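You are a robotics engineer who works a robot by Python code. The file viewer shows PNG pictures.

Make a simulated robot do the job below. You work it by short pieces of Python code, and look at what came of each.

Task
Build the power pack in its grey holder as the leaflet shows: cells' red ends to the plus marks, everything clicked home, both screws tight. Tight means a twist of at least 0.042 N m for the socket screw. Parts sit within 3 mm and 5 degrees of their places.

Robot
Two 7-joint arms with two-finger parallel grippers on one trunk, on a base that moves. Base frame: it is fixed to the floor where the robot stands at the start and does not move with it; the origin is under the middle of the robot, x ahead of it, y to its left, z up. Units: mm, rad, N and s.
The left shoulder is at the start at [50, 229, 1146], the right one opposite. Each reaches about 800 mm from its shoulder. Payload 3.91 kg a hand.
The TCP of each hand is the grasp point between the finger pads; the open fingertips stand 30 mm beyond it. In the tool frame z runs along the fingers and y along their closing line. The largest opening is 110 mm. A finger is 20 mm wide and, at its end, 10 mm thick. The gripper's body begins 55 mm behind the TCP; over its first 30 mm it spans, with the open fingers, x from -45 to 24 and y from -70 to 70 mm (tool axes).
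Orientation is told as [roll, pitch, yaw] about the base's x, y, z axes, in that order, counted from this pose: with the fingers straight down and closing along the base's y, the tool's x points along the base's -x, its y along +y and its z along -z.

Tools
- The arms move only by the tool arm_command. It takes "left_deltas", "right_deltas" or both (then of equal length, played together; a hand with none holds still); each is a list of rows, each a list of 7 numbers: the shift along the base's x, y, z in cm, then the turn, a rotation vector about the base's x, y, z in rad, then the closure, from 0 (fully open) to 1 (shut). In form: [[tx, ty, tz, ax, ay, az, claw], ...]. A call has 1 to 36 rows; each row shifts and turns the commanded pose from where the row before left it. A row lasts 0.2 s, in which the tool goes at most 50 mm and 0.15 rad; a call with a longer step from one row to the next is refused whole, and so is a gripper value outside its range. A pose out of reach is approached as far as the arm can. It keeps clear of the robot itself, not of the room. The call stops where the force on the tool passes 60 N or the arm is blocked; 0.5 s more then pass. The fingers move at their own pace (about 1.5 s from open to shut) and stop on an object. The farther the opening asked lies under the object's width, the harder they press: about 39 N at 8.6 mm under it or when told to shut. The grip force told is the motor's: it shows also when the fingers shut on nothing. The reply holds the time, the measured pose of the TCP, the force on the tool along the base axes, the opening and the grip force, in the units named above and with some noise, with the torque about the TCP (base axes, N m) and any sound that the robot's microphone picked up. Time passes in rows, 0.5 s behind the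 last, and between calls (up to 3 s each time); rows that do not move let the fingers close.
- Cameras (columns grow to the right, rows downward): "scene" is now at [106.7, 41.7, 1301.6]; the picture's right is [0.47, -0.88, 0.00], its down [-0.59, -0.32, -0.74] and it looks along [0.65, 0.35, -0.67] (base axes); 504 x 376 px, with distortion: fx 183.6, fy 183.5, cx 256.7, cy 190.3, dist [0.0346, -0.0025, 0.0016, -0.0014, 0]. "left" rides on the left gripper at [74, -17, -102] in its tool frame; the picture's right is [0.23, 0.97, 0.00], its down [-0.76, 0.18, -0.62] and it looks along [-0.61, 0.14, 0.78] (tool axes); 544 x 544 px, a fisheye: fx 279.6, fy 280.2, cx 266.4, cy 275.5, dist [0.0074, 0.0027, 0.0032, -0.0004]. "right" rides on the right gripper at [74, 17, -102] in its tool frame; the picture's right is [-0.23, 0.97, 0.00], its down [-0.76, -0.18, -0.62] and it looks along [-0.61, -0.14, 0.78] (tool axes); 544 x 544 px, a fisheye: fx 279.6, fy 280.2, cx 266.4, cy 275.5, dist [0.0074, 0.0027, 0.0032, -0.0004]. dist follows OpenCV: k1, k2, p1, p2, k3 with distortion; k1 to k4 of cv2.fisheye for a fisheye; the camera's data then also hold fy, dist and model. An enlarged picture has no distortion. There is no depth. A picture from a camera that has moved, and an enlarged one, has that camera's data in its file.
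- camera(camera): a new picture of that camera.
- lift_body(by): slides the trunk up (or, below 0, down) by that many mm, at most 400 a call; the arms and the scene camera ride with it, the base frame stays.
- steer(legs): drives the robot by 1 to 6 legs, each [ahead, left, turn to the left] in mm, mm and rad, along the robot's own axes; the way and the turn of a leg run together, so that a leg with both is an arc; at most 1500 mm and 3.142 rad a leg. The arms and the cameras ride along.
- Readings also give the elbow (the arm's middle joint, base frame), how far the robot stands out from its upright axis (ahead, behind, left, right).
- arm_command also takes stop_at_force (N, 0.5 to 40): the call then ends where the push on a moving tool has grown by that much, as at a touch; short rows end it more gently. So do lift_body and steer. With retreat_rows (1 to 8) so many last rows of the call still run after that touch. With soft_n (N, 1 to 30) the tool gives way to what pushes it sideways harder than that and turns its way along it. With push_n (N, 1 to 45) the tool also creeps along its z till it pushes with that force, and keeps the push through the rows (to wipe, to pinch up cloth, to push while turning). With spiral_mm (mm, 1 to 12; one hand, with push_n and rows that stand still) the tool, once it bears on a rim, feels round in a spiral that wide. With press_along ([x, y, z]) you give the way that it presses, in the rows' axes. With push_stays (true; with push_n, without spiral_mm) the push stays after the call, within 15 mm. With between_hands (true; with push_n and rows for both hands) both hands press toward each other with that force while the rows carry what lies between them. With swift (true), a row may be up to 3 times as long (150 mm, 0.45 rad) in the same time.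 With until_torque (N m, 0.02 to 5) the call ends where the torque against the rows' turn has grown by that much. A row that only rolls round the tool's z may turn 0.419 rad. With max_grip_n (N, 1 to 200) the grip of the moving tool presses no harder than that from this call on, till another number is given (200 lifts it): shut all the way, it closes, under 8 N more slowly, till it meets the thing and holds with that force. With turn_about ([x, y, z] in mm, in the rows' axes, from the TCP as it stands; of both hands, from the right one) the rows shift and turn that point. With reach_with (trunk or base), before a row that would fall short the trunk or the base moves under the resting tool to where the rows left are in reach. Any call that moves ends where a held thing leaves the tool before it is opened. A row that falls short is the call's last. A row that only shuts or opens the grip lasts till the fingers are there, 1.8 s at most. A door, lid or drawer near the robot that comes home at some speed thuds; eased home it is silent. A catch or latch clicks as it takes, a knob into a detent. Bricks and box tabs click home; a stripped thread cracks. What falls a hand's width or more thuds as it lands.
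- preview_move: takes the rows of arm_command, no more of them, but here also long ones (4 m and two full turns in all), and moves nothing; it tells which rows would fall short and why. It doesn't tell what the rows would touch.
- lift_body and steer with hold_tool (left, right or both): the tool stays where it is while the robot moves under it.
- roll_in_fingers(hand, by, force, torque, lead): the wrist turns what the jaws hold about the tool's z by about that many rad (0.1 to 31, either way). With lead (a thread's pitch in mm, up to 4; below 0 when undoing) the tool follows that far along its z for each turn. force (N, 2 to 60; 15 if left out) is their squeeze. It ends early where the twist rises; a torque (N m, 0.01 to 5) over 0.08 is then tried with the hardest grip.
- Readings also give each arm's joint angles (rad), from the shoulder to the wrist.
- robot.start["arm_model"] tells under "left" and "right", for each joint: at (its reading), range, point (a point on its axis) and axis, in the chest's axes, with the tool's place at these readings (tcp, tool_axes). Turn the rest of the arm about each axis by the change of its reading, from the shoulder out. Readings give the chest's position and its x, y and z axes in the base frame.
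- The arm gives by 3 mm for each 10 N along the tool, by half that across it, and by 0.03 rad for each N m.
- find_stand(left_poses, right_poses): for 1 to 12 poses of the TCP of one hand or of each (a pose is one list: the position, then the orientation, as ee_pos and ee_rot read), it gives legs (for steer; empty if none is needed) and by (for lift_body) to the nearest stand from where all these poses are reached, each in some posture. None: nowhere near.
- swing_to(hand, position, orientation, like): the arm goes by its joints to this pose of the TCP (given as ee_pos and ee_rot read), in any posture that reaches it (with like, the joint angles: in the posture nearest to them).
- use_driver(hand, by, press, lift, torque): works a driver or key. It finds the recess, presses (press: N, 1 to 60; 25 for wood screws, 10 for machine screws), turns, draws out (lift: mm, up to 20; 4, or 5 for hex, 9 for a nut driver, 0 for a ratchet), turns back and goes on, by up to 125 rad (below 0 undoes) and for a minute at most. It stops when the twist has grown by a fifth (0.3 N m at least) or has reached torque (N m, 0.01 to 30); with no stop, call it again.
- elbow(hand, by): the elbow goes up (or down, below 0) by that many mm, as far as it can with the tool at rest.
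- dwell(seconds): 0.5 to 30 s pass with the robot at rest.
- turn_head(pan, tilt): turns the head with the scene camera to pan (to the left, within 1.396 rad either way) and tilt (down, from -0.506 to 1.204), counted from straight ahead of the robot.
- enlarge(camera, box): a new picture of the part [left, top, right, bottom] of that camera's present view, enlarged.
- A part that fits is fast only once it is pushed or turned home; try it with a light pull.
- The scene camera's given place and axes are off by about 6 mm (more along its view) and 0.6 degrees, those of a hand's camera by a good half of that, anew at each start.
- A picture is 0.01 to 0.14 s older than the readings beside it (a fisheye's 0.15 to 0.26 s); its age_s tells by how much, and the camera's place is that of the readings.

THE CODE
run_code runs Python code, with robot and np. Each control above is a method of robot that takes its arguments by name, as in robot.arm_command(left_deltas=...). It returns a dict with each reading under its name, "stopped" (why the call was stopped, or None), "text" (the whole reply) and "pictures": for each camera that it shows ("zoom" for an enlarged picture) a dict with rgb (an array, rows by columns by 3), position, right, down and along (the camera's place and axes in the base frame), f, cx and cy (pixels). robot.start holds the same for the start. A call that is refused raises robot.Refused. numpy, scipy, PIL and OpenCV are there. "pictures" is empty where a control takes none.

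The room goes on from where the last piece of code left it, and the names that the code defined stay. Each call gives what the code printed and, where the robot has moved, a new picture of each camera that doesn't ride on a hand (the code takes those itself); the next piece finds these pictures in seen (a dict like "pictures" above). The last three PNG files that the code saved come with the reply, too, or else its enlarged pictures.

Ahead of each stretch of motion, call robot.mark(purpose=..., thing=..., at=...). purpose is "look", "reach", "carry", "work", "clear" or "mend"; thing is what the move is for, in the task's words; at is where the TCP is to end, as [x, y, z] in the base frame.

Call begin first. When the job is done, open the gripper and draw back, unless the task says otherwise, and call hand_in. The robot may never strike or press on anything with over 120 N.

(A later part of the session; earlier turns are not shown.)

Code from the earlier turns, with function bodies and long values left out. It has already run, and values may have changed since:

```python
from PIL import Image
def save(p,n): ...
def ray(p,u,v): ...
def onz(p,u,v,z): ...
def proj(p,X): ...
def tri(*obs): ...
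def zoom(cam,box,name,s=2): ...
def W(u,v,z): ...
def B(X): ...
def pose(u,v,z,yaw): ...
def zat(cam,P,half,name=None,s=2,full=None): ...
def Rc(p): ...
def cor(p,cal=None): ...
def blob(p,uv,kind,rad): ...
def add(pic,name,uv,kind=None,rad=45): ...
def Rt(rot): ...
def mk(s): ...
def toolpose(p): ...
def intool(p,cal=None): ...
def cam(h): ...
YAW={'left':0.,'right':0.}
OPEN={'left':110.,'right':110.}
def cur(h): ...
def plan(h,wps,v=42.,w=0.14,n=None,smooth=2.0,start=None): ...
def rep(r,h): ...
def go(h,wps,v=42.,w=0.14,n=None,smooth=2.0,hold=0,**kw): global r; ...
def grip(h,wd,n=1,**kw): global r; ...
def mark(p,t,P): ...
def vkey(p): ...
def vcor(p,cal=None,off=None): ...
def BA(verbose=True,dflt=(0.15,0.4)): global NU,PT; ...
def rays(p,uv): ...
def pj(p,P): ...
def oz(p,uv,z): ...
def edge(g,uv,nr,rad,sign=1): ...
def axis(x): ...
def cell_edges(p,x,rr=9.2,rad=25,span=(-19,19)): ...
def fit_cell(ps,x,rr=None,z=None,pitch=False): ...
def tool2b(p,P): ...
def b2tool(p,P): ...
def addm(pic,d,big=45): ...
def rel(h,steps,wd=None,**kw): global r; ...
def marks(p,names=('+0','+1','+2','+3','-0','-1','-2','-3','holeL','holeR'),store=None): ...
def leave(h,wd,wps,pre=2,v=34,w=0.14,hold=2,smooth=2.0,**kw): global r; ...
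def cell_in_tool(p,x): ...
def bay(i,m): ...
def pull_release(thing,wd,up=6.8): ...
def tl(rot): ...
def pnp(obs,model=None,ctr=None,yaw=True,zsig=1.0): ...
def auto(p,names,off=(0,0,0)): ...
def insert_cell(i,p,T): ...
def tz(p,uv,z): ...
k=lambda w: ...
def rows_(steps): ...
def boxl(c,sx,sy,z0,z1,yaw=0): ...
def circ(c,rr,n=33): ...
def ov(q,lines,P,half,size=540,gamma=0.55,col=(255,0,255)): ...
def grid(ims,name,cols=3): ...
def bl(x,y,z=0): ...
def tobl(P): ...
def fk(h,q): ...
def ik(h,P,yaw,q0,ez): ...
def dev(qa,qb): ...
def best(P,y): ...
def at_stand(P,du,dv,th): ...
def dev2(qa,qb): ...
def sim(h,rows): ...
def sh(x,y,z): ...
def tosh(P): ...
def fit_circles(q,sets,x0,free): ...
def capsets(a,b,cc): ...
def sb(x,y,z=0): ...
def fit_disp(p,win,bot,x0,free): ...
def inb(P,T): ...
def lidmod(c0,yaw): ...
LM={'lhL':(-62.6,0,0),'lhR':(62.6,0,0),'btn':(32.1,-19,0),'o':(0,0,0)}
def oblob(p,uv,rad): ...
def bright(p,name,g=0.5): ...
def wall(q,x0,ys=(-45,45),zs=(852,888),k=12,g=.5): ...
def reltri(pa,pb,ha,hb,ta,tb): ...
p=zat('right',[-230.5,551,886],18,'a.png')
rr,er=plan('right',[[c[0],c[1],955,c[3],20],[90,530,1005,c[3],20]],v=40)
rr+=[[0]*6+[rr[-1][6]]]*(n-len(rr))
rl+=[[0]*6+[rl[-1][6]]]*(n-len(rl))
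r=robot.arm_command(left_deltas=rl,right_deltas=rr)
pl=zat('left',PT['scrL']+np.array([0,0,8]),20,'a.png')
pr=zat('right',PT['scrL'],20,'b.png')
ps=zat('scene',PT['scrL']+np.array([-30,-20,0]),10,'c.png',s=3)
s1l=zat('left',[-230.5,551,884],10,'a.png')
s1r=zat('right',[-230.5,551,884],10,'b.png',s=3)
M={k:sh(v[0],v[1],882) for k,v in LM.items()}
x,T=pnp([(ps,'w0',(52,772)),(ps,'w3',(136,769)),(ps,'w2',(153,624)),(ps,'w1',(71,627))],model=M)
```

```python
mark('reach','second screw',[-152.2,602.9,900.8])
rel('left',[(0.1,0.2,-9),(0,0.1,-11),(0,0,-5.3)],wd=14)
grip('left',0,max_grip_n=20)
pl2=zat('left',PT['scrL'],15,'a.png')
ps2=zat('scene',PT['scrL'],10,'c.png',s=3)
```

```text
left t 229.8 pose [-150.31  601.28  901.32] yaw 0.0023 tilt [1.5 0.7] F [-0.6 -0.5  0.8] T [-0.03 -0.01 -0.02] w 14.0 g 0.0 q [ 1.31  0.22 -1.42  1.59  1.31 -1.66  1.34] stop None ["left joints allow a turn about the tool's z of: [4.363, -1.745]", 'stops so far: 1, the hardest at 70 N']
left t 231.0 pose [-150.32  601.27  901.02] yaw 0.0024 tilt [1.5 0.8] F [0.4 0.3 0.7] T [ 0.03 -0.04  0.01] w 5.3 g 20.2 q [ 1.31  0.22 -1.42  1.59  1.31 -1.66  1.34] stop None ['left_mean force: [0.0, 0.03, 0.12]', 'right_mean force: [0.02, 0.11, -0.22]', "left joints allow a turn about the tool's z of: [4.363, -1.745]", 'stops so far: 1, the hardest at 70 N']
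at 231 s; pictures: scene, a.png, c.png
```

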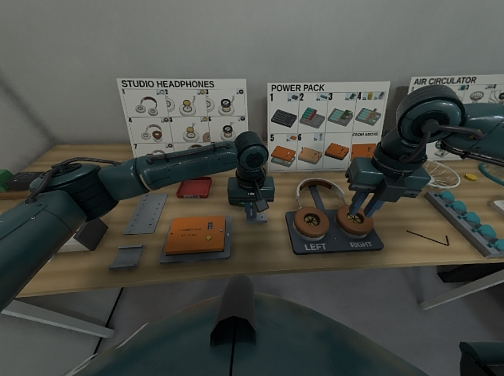

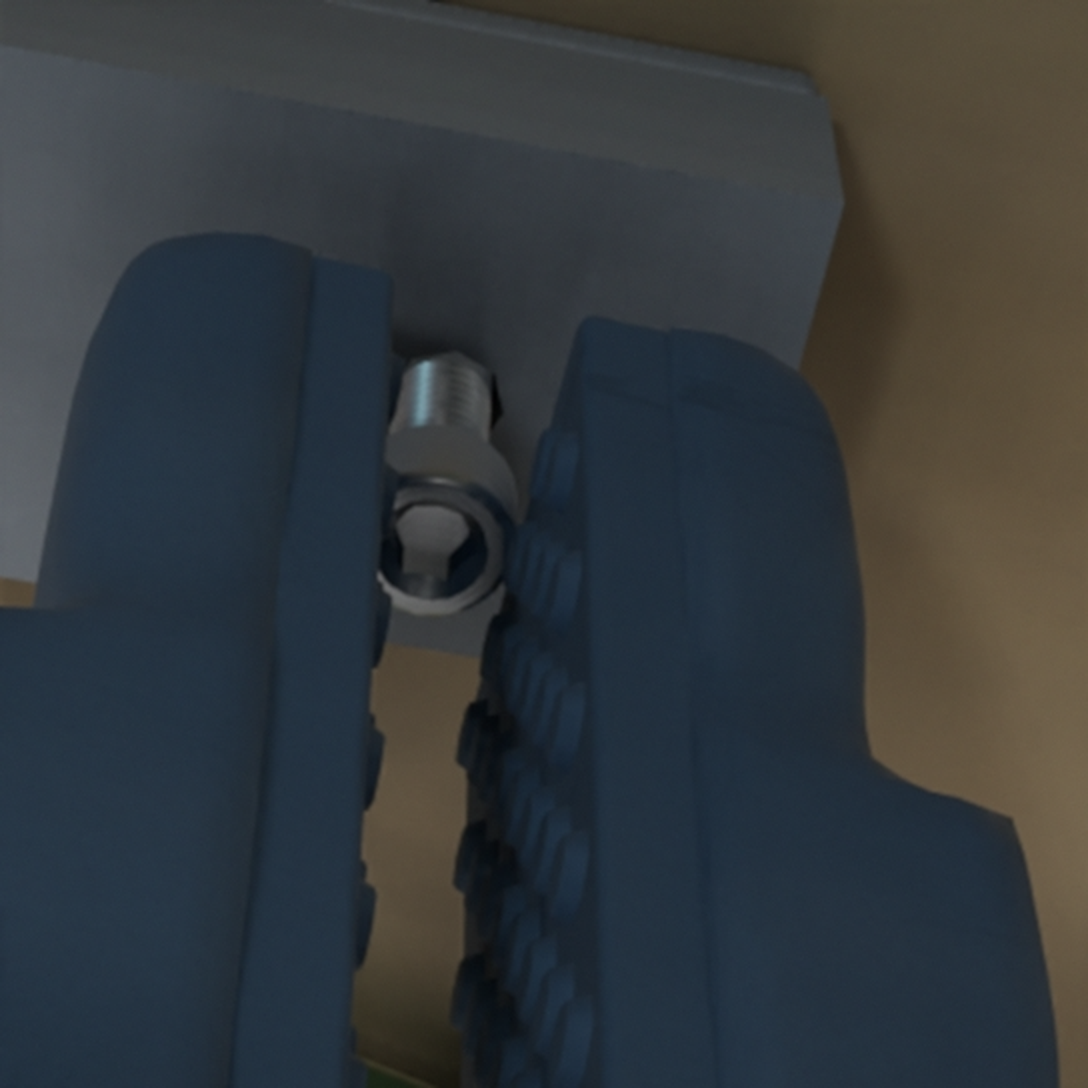

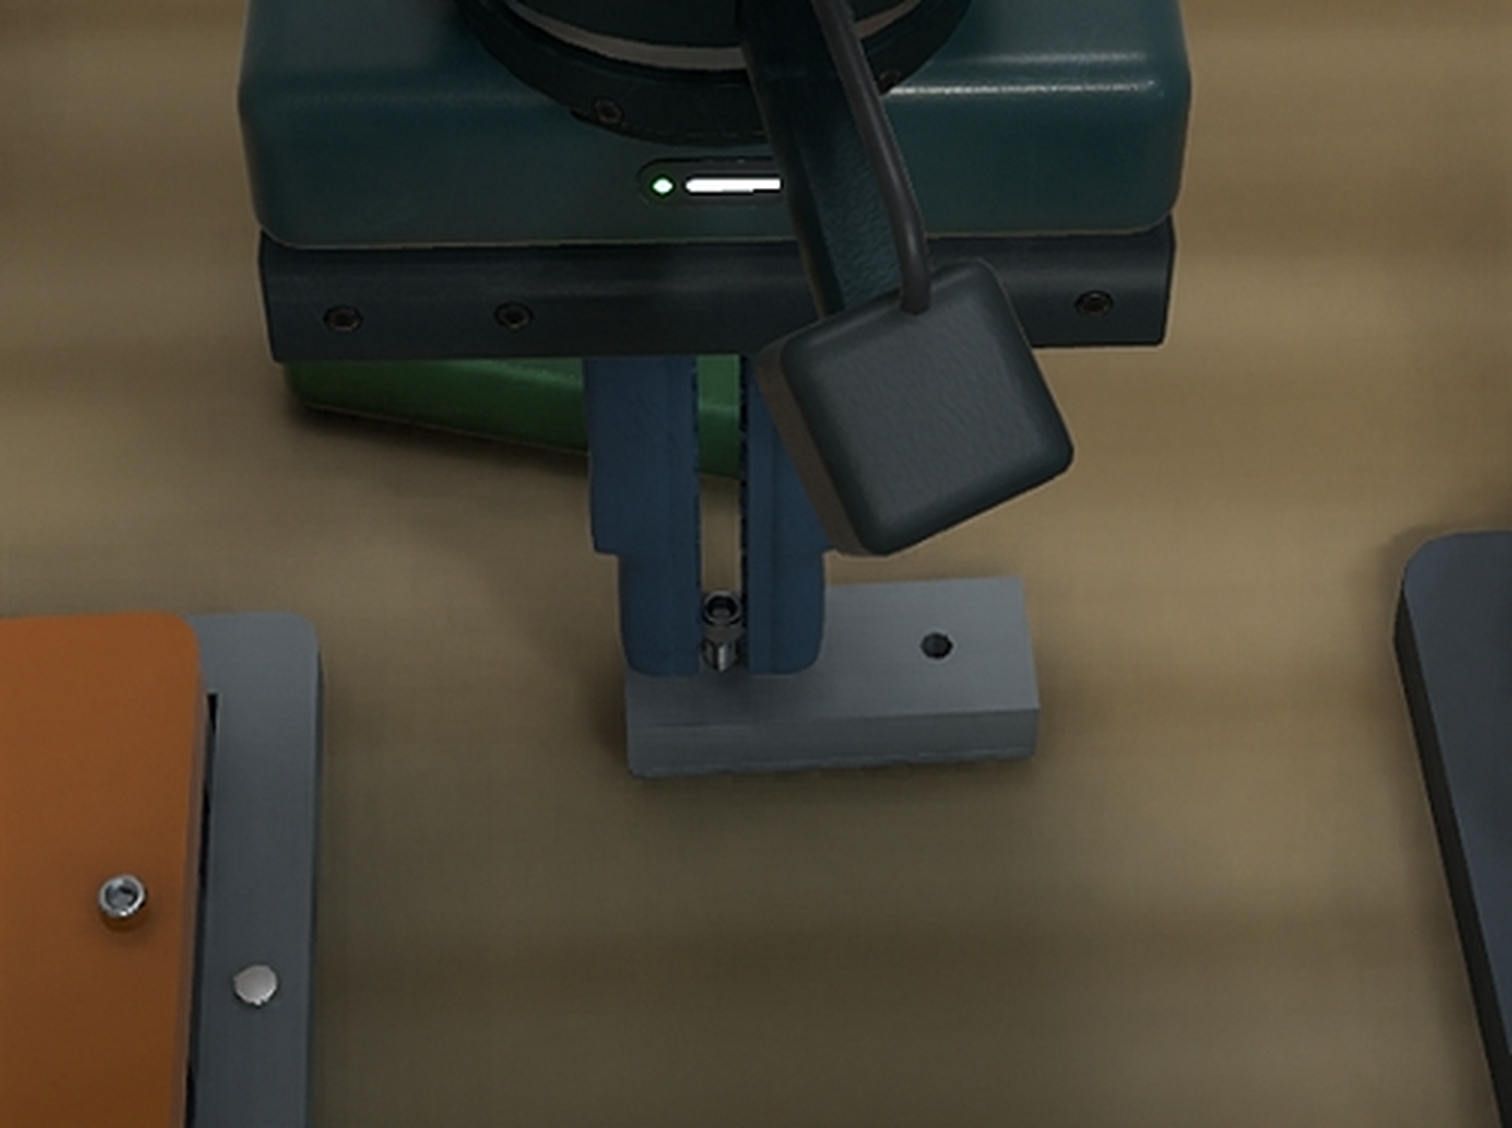

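```python
for z in (26,27,28): print(z,tz(pl2,[[437,549]],z).round(2))
print(oz(cor(ps2),[[721,608]],873.6))
hs=zat('scene',M['lhL'],10,'a.png',s=2)
hl=zat('left',M['lhL'],10,'b.png',s=2)
print(M['lhL'],pj(cor(hs),M['lhL']),pj(cor(hl),M['lhL']))
pr2=zat('right',PT['scrL'],20,'c.png')
```

```text
26 [[ 0.67  0.01 26.  ]]
27 [[ 0.09  0.12 27.  ]]
28 [[-0.5   0.24 28.  ]]
[[-151.009  602.981  873.6  ]]
[-356.407  545.87   882.   ] [[479.643 383.037]] [[1192.453  565.885]]
at 231 s; pictures: a.png, b.png, c.png
```

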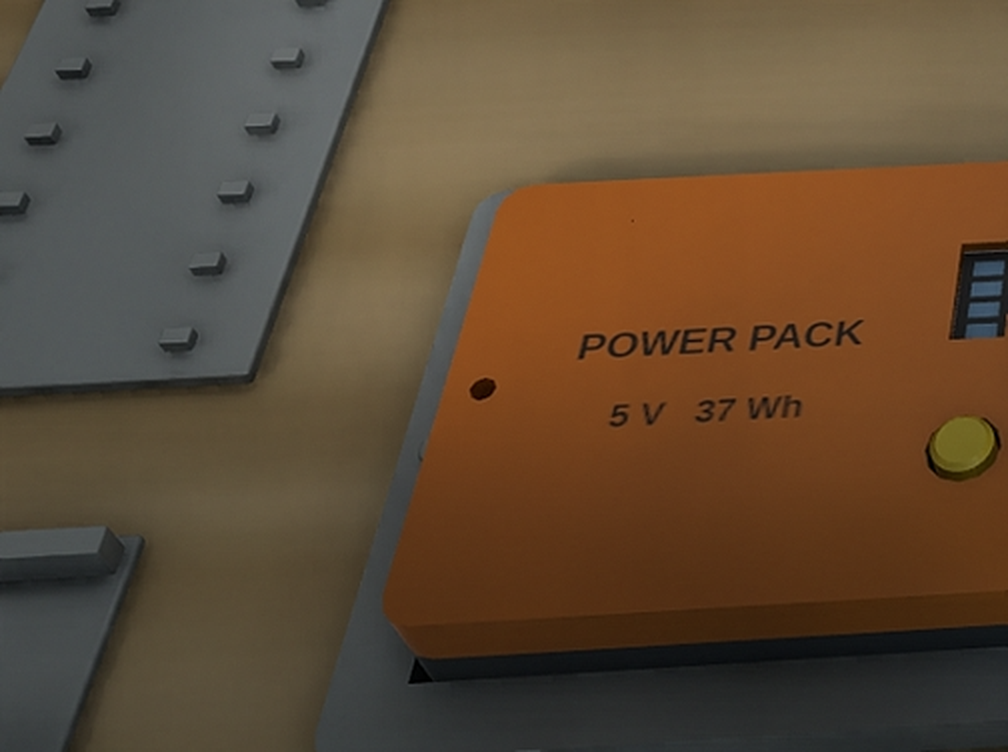

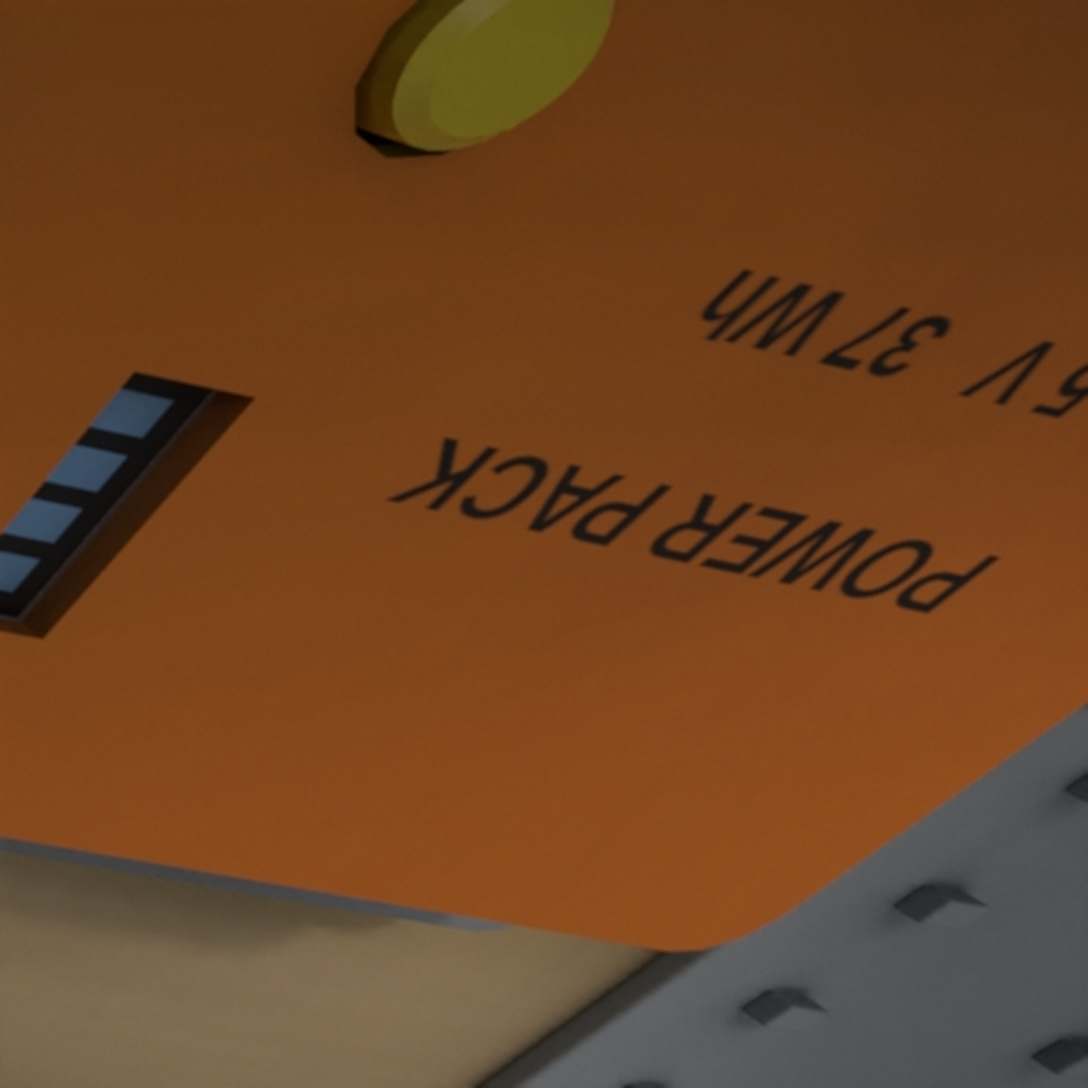

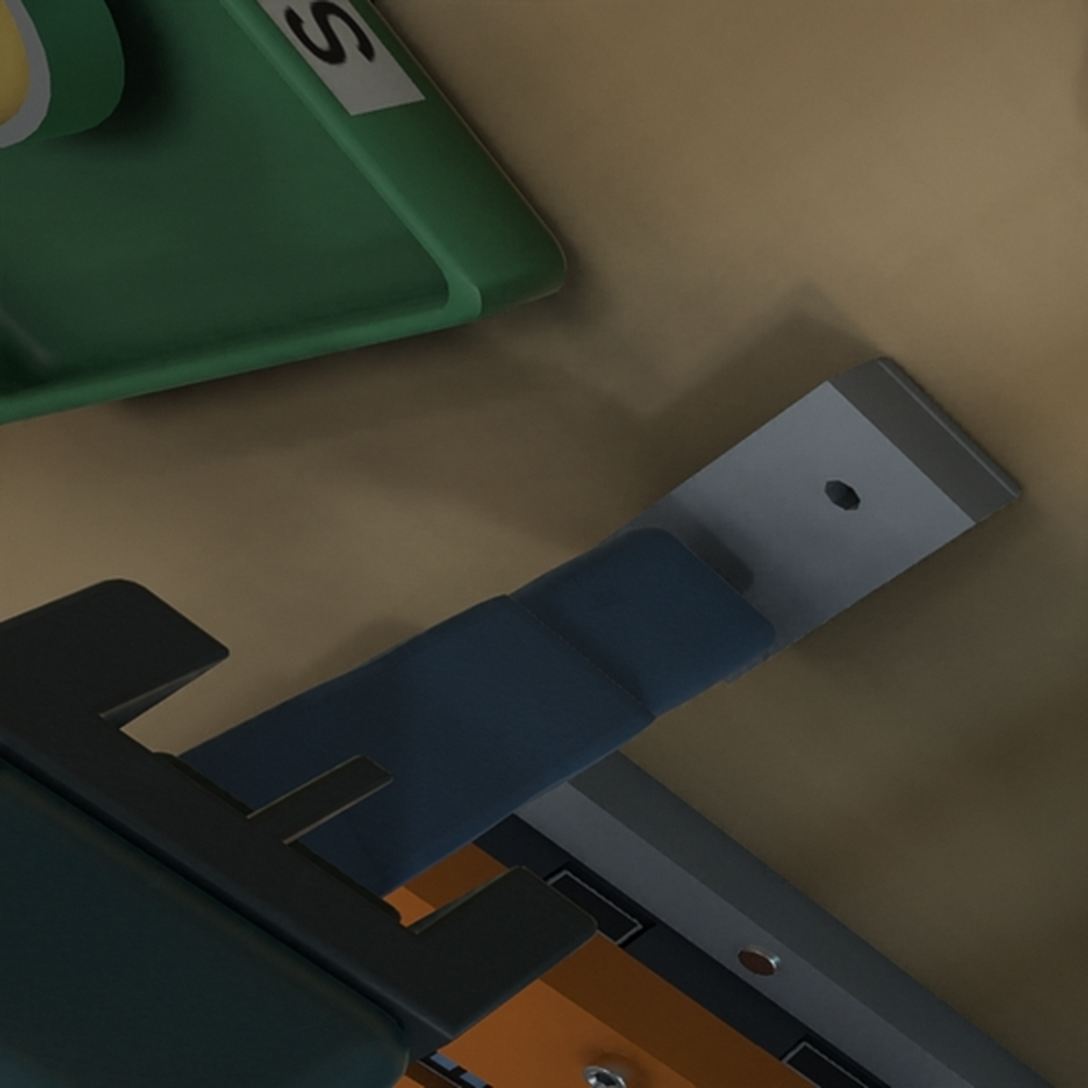

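```python
HL=oz(cor(hs),[[483,388.5]],882)[0]; print(HL)
c=cur('left')
mark('carry','second screw',[HL[0],HL[1],918])
go('left',[[c[0],c[1],948,0,0],[HL[0]+25,HL[1]+6,952,0,0],[HL[0],HL[1],938,0,0]],v=26,hold=2)
a1=zat('left',HL+np.array([0,0,8]),15,'a.png')
a2=zat('right',HL+np.array([0,0,5]),10,'b.png',s=3)
a3=zat('scene',HL+np.array([0,0,5]),10,'c.png',s=3)
```

```text
[-355.411  544.622  882.   ]
left t 234.1 pose [-355.83  546.61  938.15] yaw 0.0018 tilt [ 0.9 -0.8] F [ 0.1 -1.2 -0.1] T [-0.02  0.04  0.  ] w 5.3 g 19.9 q [ 1.26  0.91 -1.27  2.13  1.44 -1.71  1.17] stop None ['left_mean force: [-0.28, 0.54, 0.12]', 'right_mean force: [-0.65, 0.14, 0.23]', "left joints allow a turn about the tool's z of: [4.189, -1.745]", 'stops so far: 1, the hardest at 70 N']
at 234 s; pictures: scene, a.png, b.png, c.png
```

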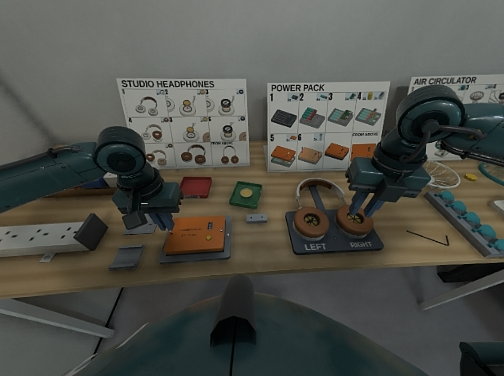

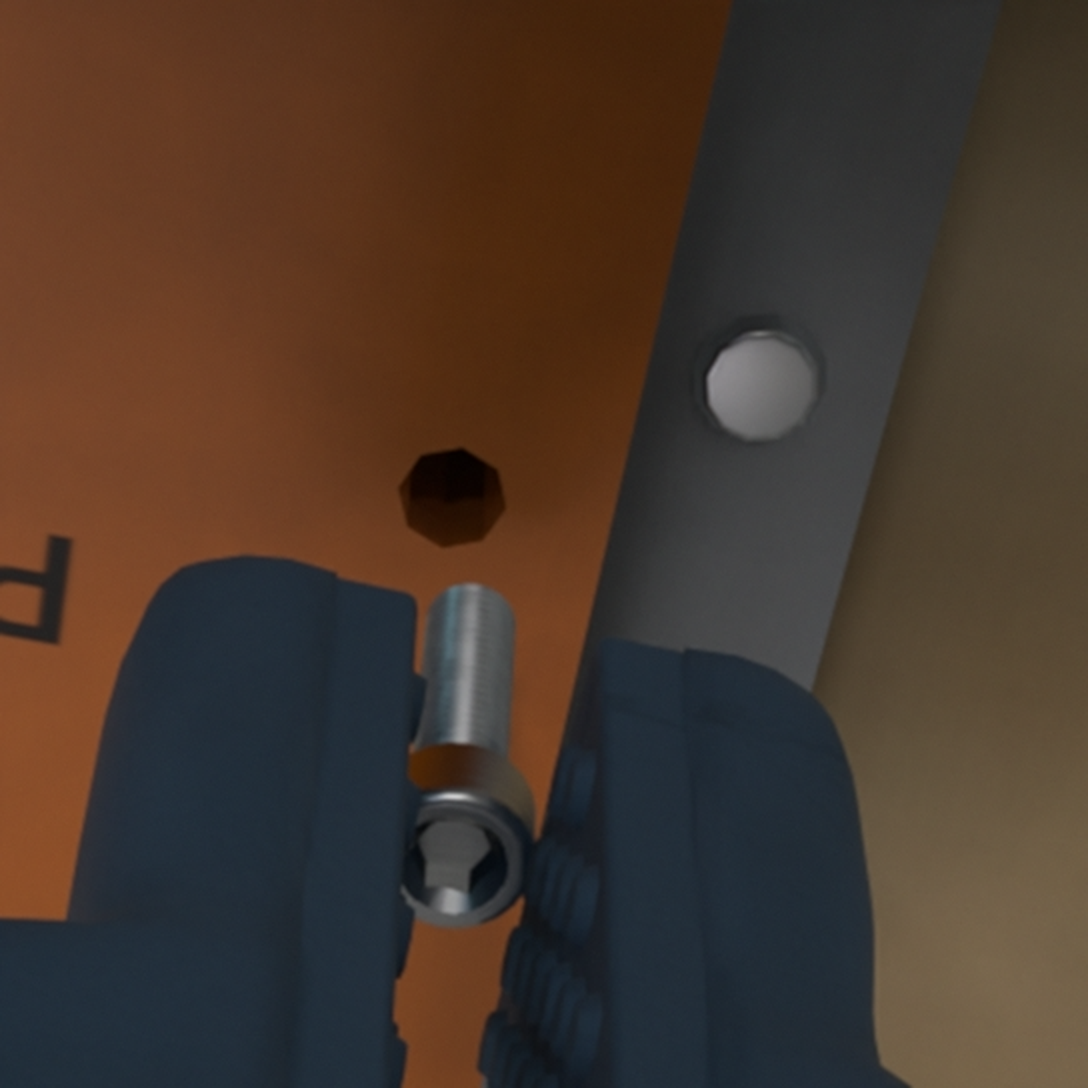

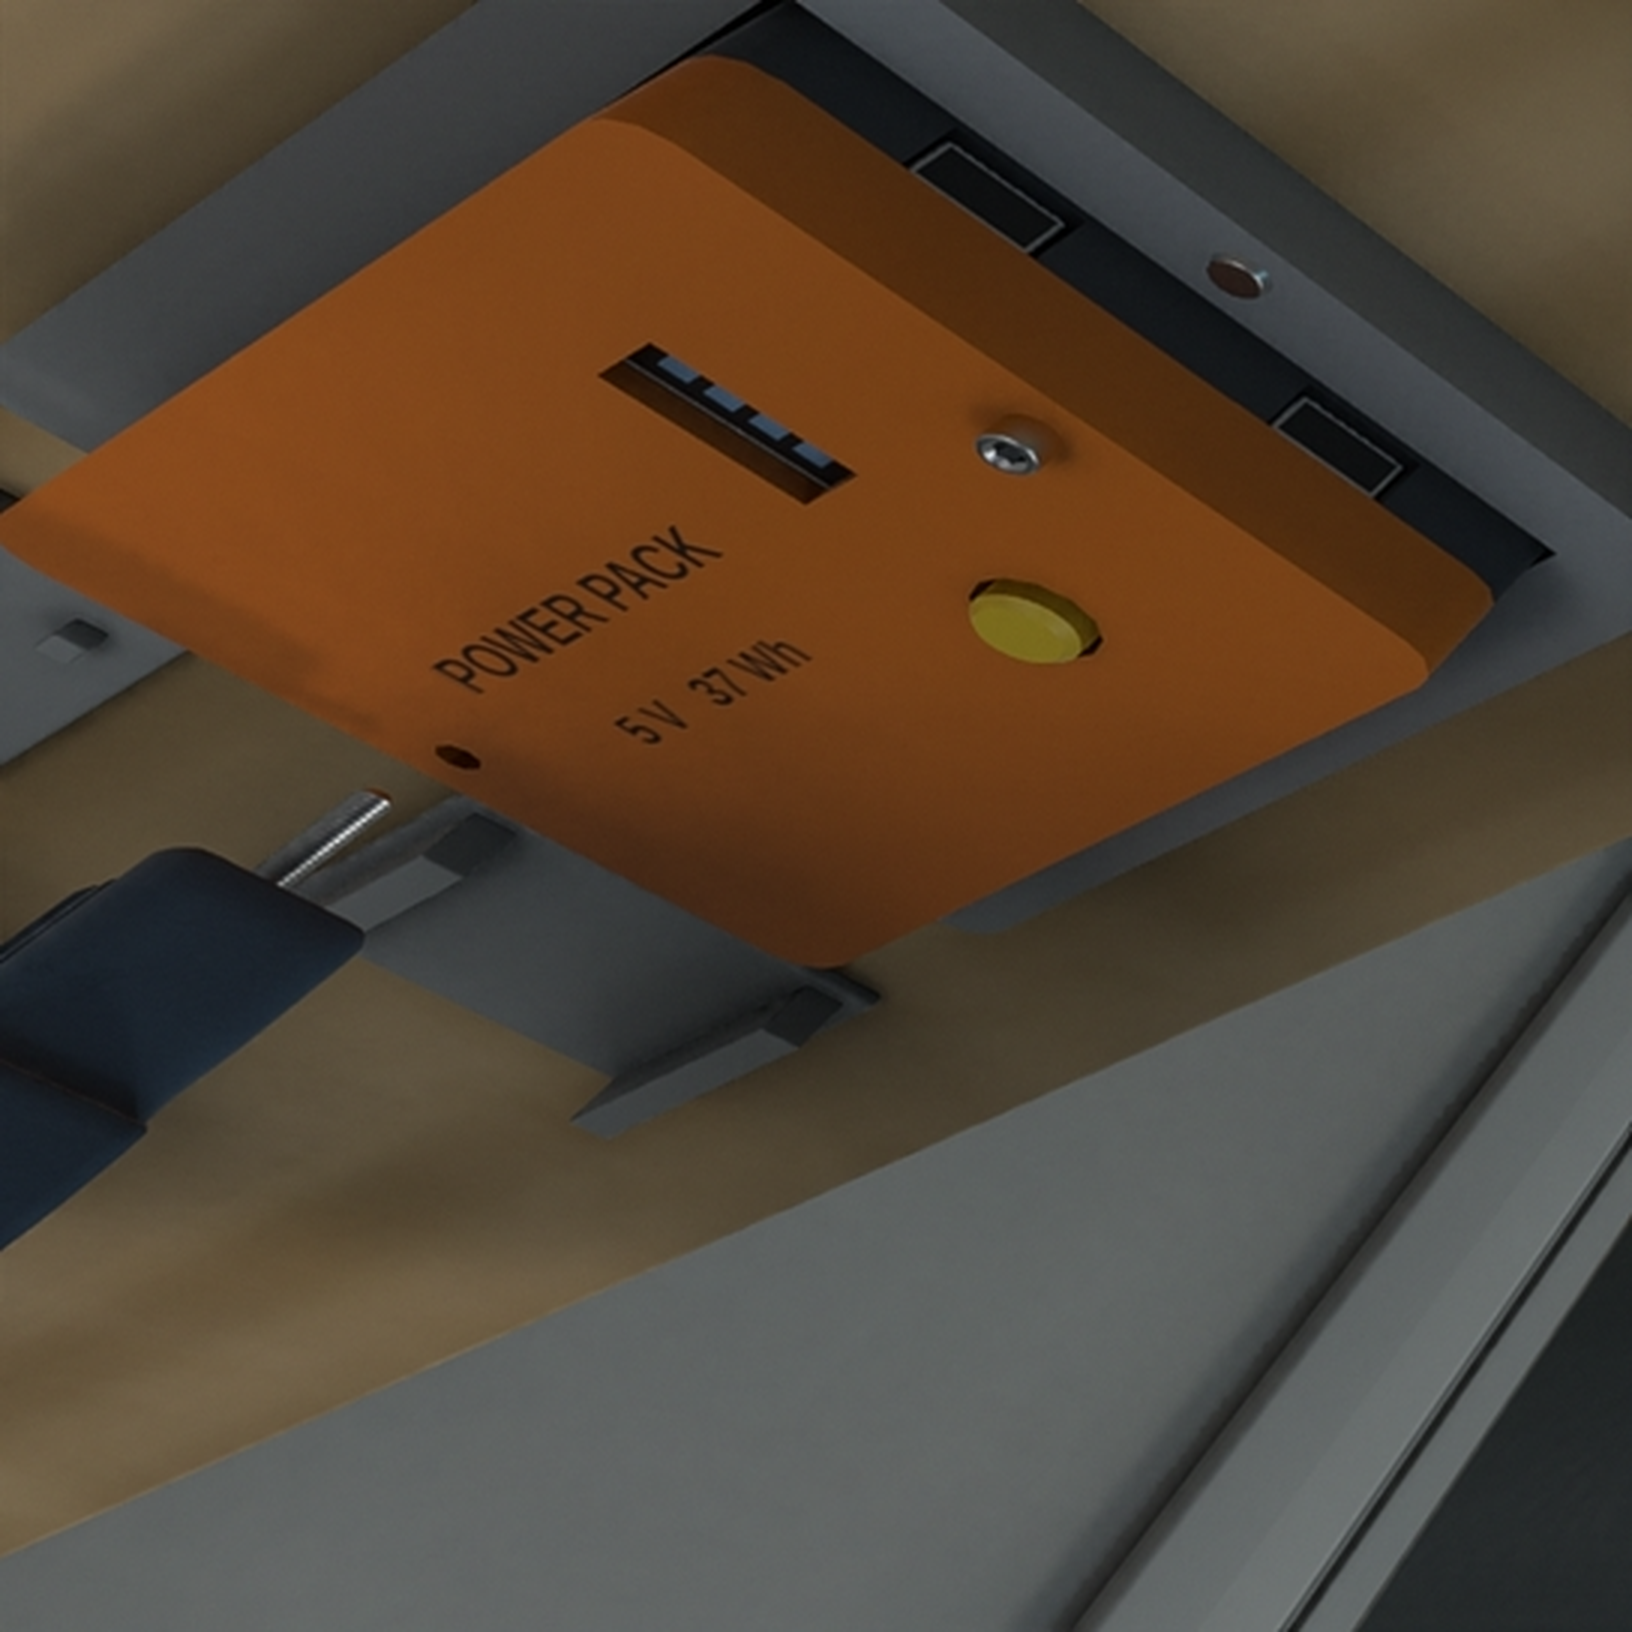

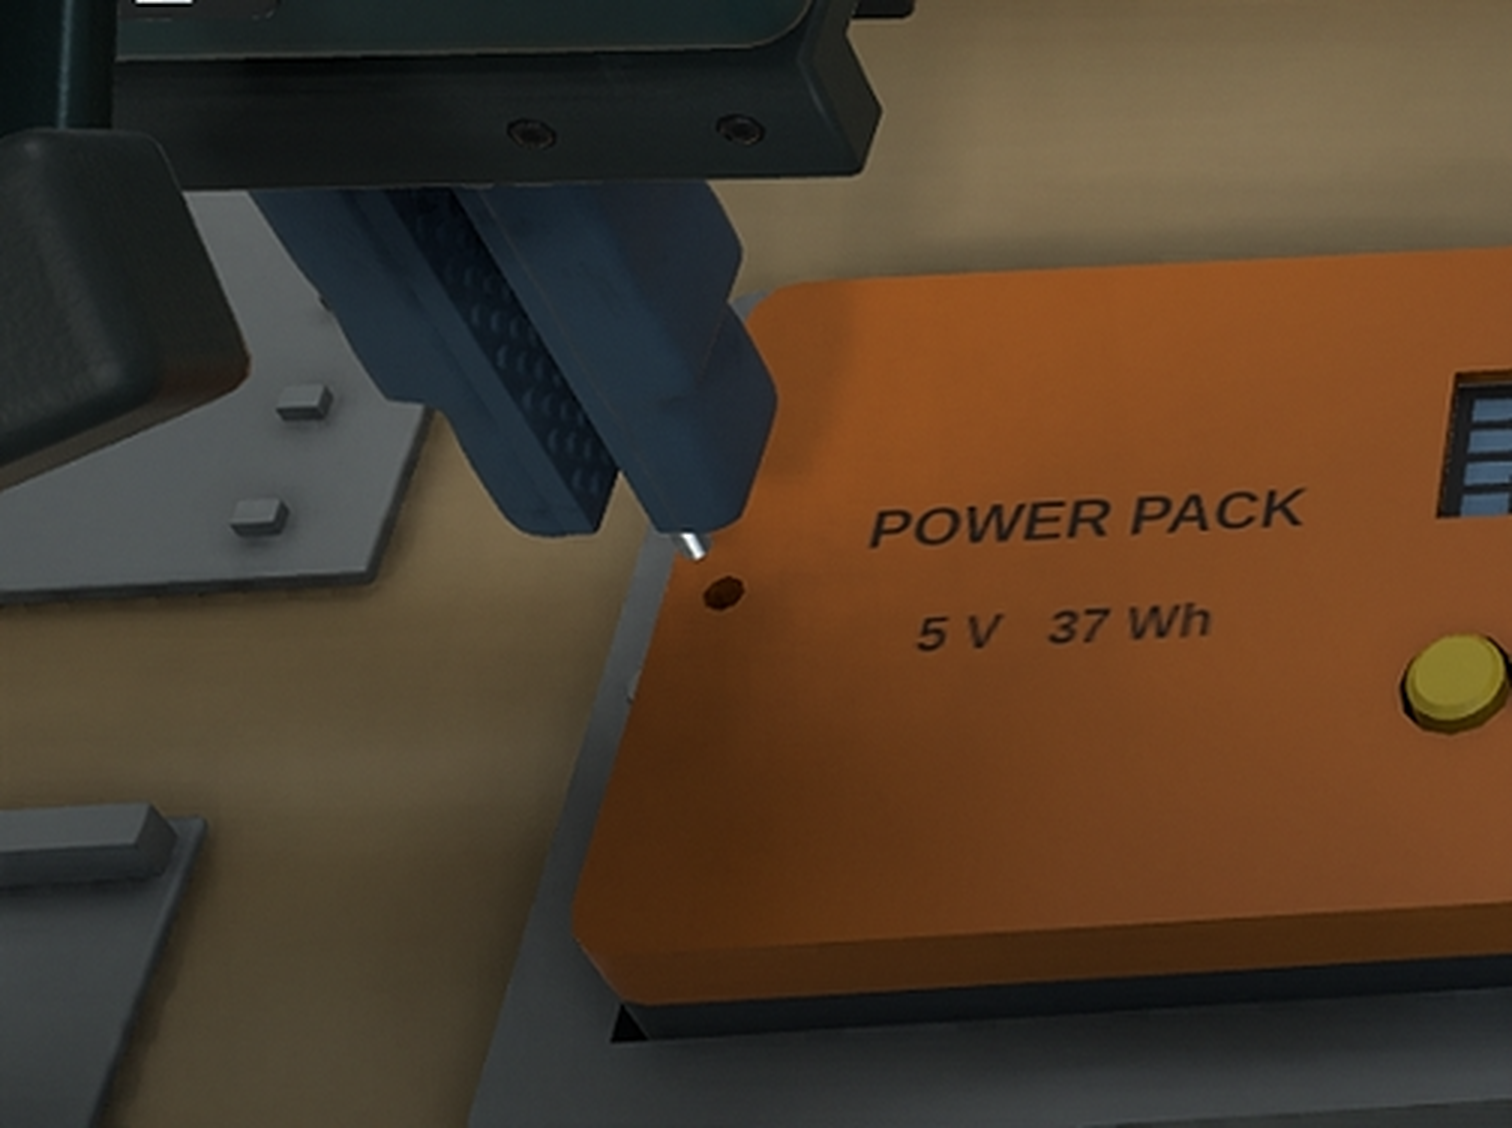

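```python
H,Tp,qa,qb=reltri(a1,a2,(452.5,497.5),(458,757),(471,619),(374,799.5))
print(b2tool(a1,Tp),b2tool(a1,H))
for z in (26,27,28): print(z,tz(a1,[[458,860]],z).round(2))
H2,Tp2,_,_=reltri(a3,a2,(723.5,593),(458,757),(696,549),(374,799.5))
im=Image.fromarray(a2['rgb']).crop((230,700,530,930)).resize((1200,920),Image.LANCZOS); im.save('a.png')
```

```text
hole [-354.597  544.467  882.11 ] [1.67, 1.67] tip [-356.002  546.185  890.389] [0.05, 0.05] d [ 1.405 -1.717 -8.279]
[[ 0.472  0.207 47.763]] [[ 2.199 -1.188 56.042]]
26 [[ 0.86 -0.08 26.  ]]
27 [[ 0.27  0.03 27.  ]]
28 [[-0.31  0.14 28.  ]]
hole [-355.905  545.218  881.133] [1.41, 1.41] tip [-357.288  546.715  889.168] [0.22, 0.22] d [ 1.383 -1.497 -8.035]
at 234 s; pictures: a.png
```

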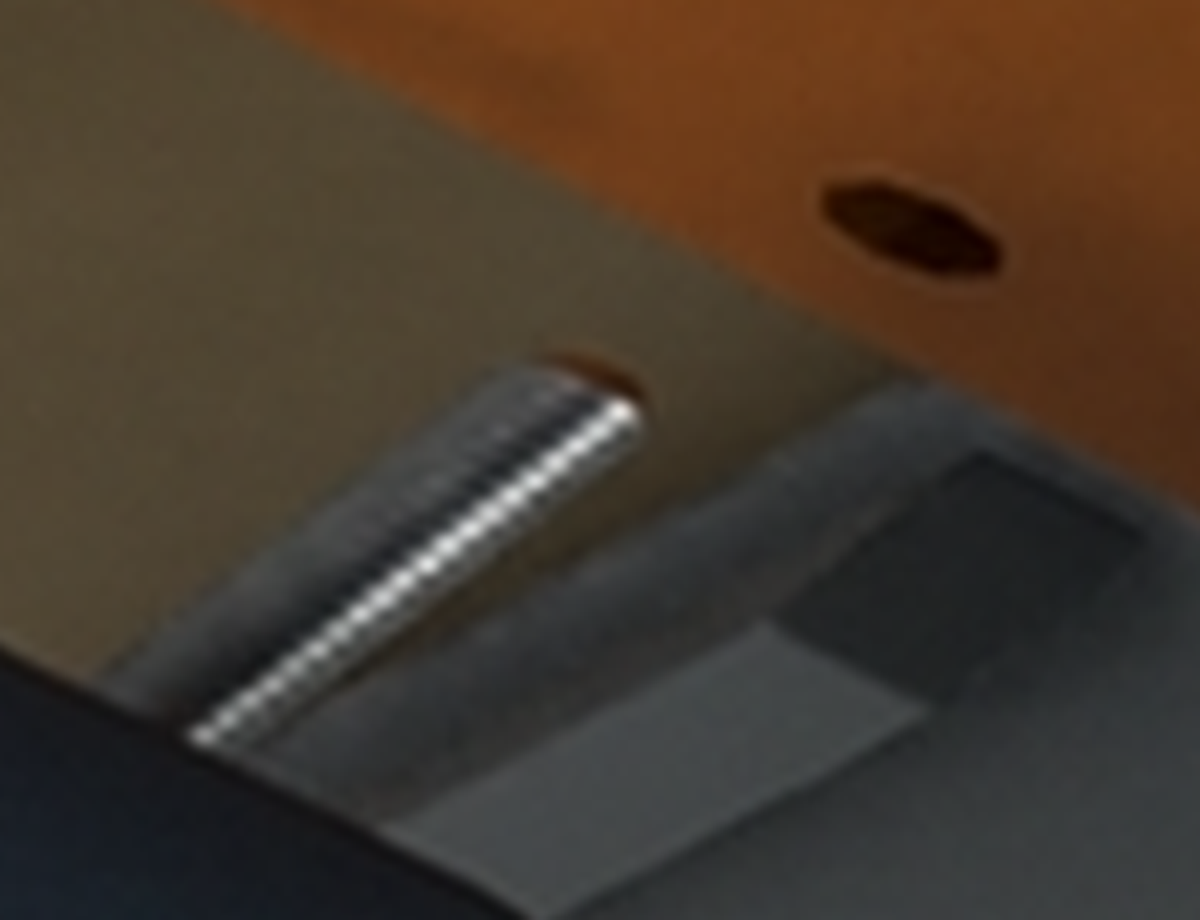

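```python
def onu(q,uv,u):
    o,d=ray(q,*uv); o=B(o); d=B(d); return o+d*(u-o[0])/d[0]
for uv in [(230+520/4,700+362/4),(230+96/4,700+682/4),(230+645/4,700+425/4),(230+220/4,700+752/4)]:
    print(onu(qb,uv,Tp[0]).round(2), b2tool(a1,onu(qb,uv,Tp[0])).round(2))
# finger silhouette for reference
for uv in [(200,850),(355,927)]:
    print(b2tool(a1,onu(qb,uv,Tp[0]+10)).round(2))
```

```text
[-356.    548.01  890.29] [[-1.35  0.2  47.86]]
[-356.    548.03  903.55] [[-1.39  0.19 34.6 ]]
[-356.    544.51  890.2 ] [[ 2.15  0.21 47.95]]
[-356.    544.51  903.73] [[ 2.13  0.2  34.42]]
[[-7.48 -9.82 29.72]]
[[ 8.94 -9.79 29.82]]
at 234 s; pictures: none, as the robot has not moved
```

```python
for z in (26,27,28): print('screw1 end',z,tz(p,[[583,617]],z).round(2))
rel('left',[(0.9,-1.1,-3.3),(0.5,-0.65,-3.2),(0,0,0)])
a1=zat('left',HL+np.array([0,0,4]),15,'a.png')
a2=zat('right',HL+np.array([0,0,5]),10,None,s=3)
c=pj(cor(a2),H)[0]; x0,y0=int(c[0]-170),int(c[1]-80); print(x0,y0)
Image.fromarray(a2['rgb']).crop((x0,y0,x0+300,y0+230)).resize((1200,920),Image.LANCZOS).save('b.png')
```

```text
screw1 end 26 [[ 1.24  0.38 26.  ]]
screw1 end 27 [[ 0.67  0.25 27.  ]]
screw1 end 28 [[ 0.09  0.11 28.  ]]
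left t 234.8 pose [-355.77  545.64  931.6 ] yaw 0.0011 tilt [1.2 0.2] F [0.2 0.3 0.1] T [ 0.02 -0.03 -0.02] w 5.3 g 20.5 q [ 1.25  0.91 -1.28  2.13  1.42 -1.7   1.18] stop None ["left joints allow a turn about the tool's z of: [4.189, -1.745]", 'stops so far: 1, the hardest at 70 N']
323 686
at 235 s; pictures: scene, a.png, b.png
```

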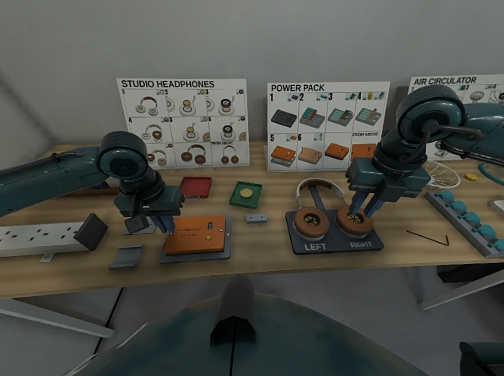

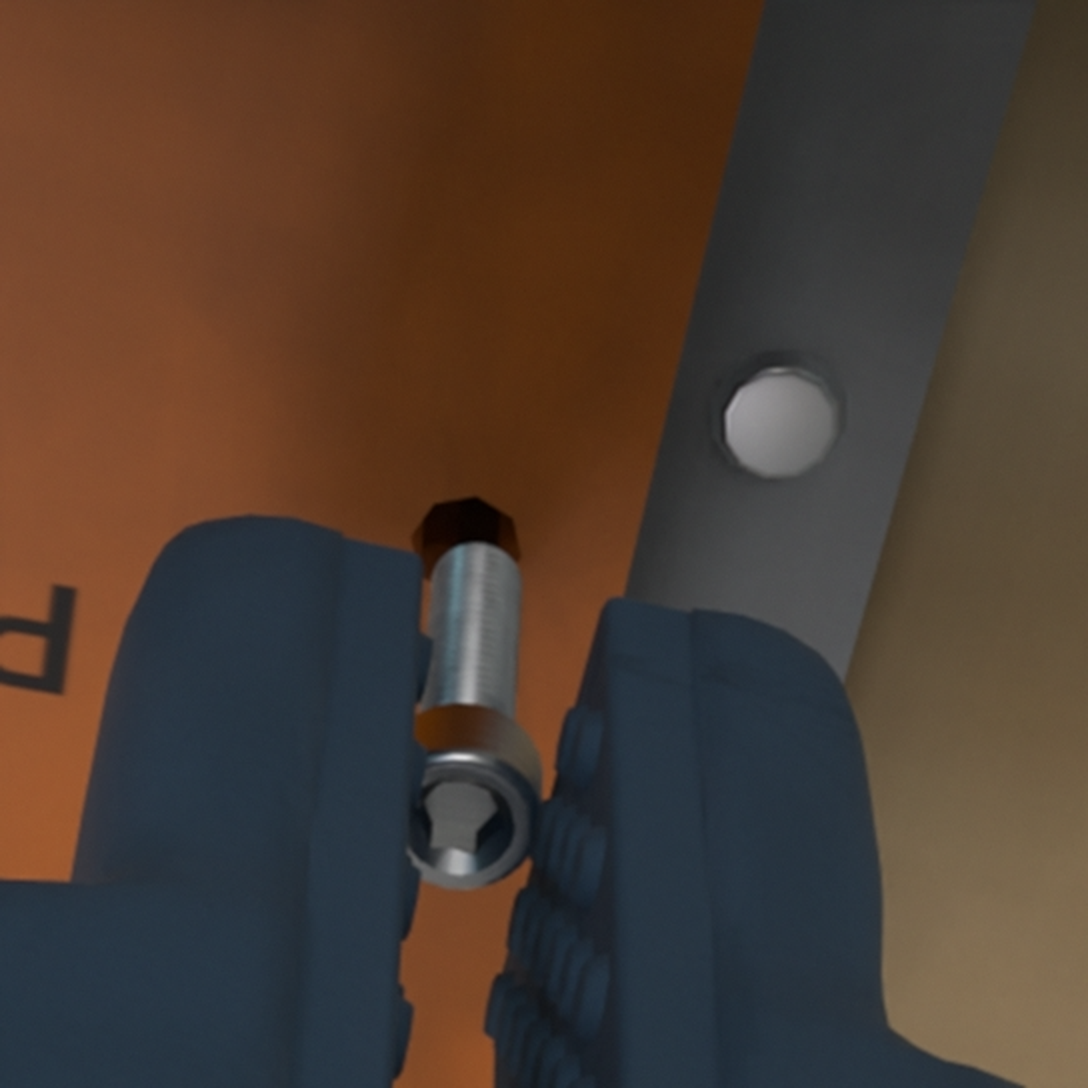

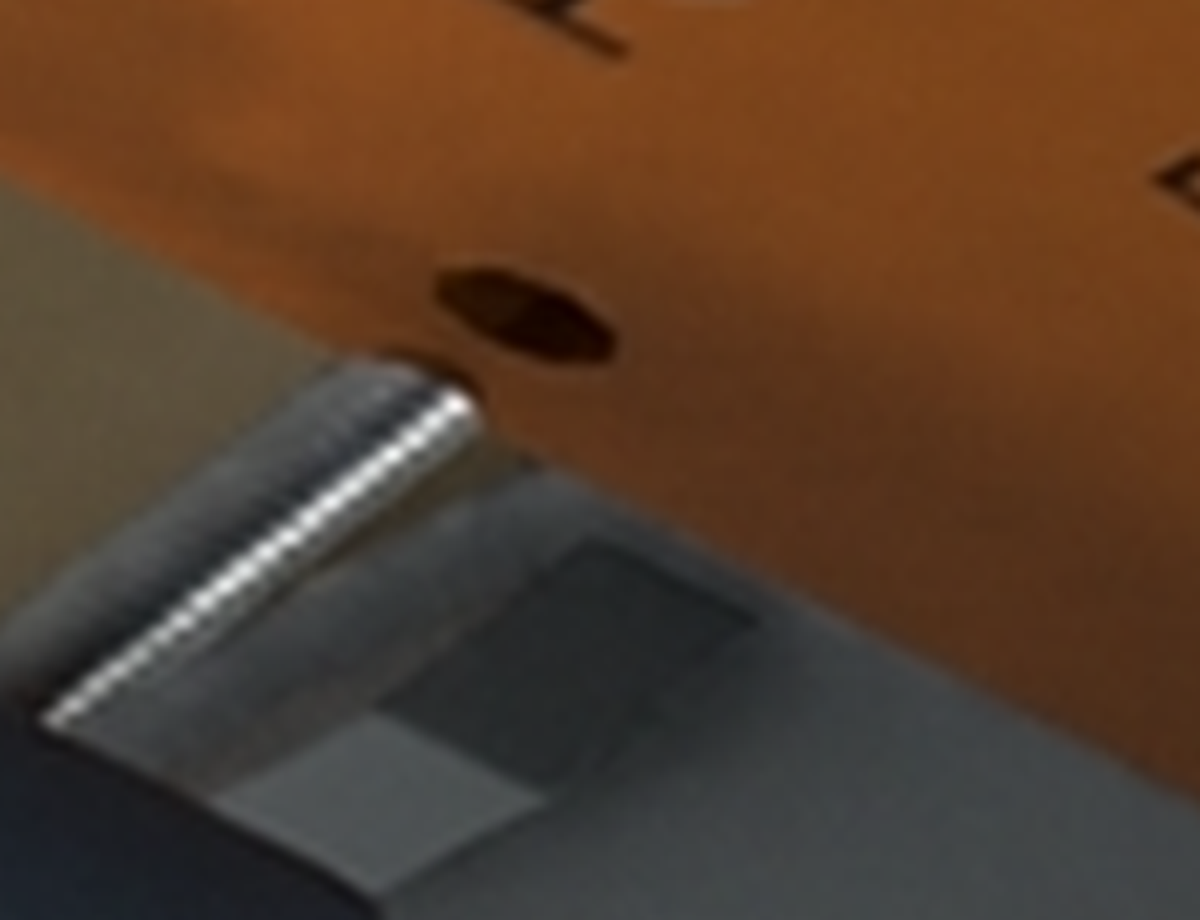

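```python
H,Tp,qa,qb=reltri(a1,a2,(467,549),(x0+527/4,y0+316/4),(478,579),(x0+415/4,y0+394/4))
print(b2tool(a1,Tp))
```

```text
hole [-355.385  544.777  882.104] [1.39, 1.39] tip [-355.891  544.557  885.216] [0.2, 0.2] d [ 0.505  0.22  -3.112]
[[ 1.141  0.117 46.378]]
at 235 s; pictures: none, as the robot has not moved
```

```python
rel('left',[(0.4,0.1,-1.0),(0.15,0.0,-1.0)]+[(0,0,-1.3)]*14,stop_at_force=2.5)
a1=zat('left',HL+np.array([0,0,4]),15,'a.png')
a2=zat('right',HL+np.array([0,0,5]),10,None,s=3)
c=pj(cor(a2),H)[0]; x0,y0=int(c[0]-170),int(c[1]-80); print(x0,y0)
Image.fromarray(a2['rgb']).crop((x0,y0,x0+300,y0+230)).resize((1200,920),Image.LANCZOS).save('b.png')
```

```text
left t 238.1 pose [-356.36  546.25  916.77] yaw 0.0010 tilt [ 1.1 -0.9] F [-0.8  1.   1.4] T [ 0.02  0.03 -0.01] w 5.3 g 20.5 q [ 1.22  0.91 -1.3   2.13  1.38 -1.68  1.17] stop stopped in row 14 (left hand): the force on the tool changed by as much as was asked; the commanded pose now lies on the row's line, as far along as the tool got ["left joints allow a turn about the tool's z of: [4.189, -1.92]", 'stops so far: 1, the hardest at 70 N', "stopped in row 14 (left hand): the force on the tool changed by as much as was asked; the commanded pose now lies on the row's line, as far along as the tool got"]
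316 687
at 238 s; pictures: scene, a.png, b.png
```

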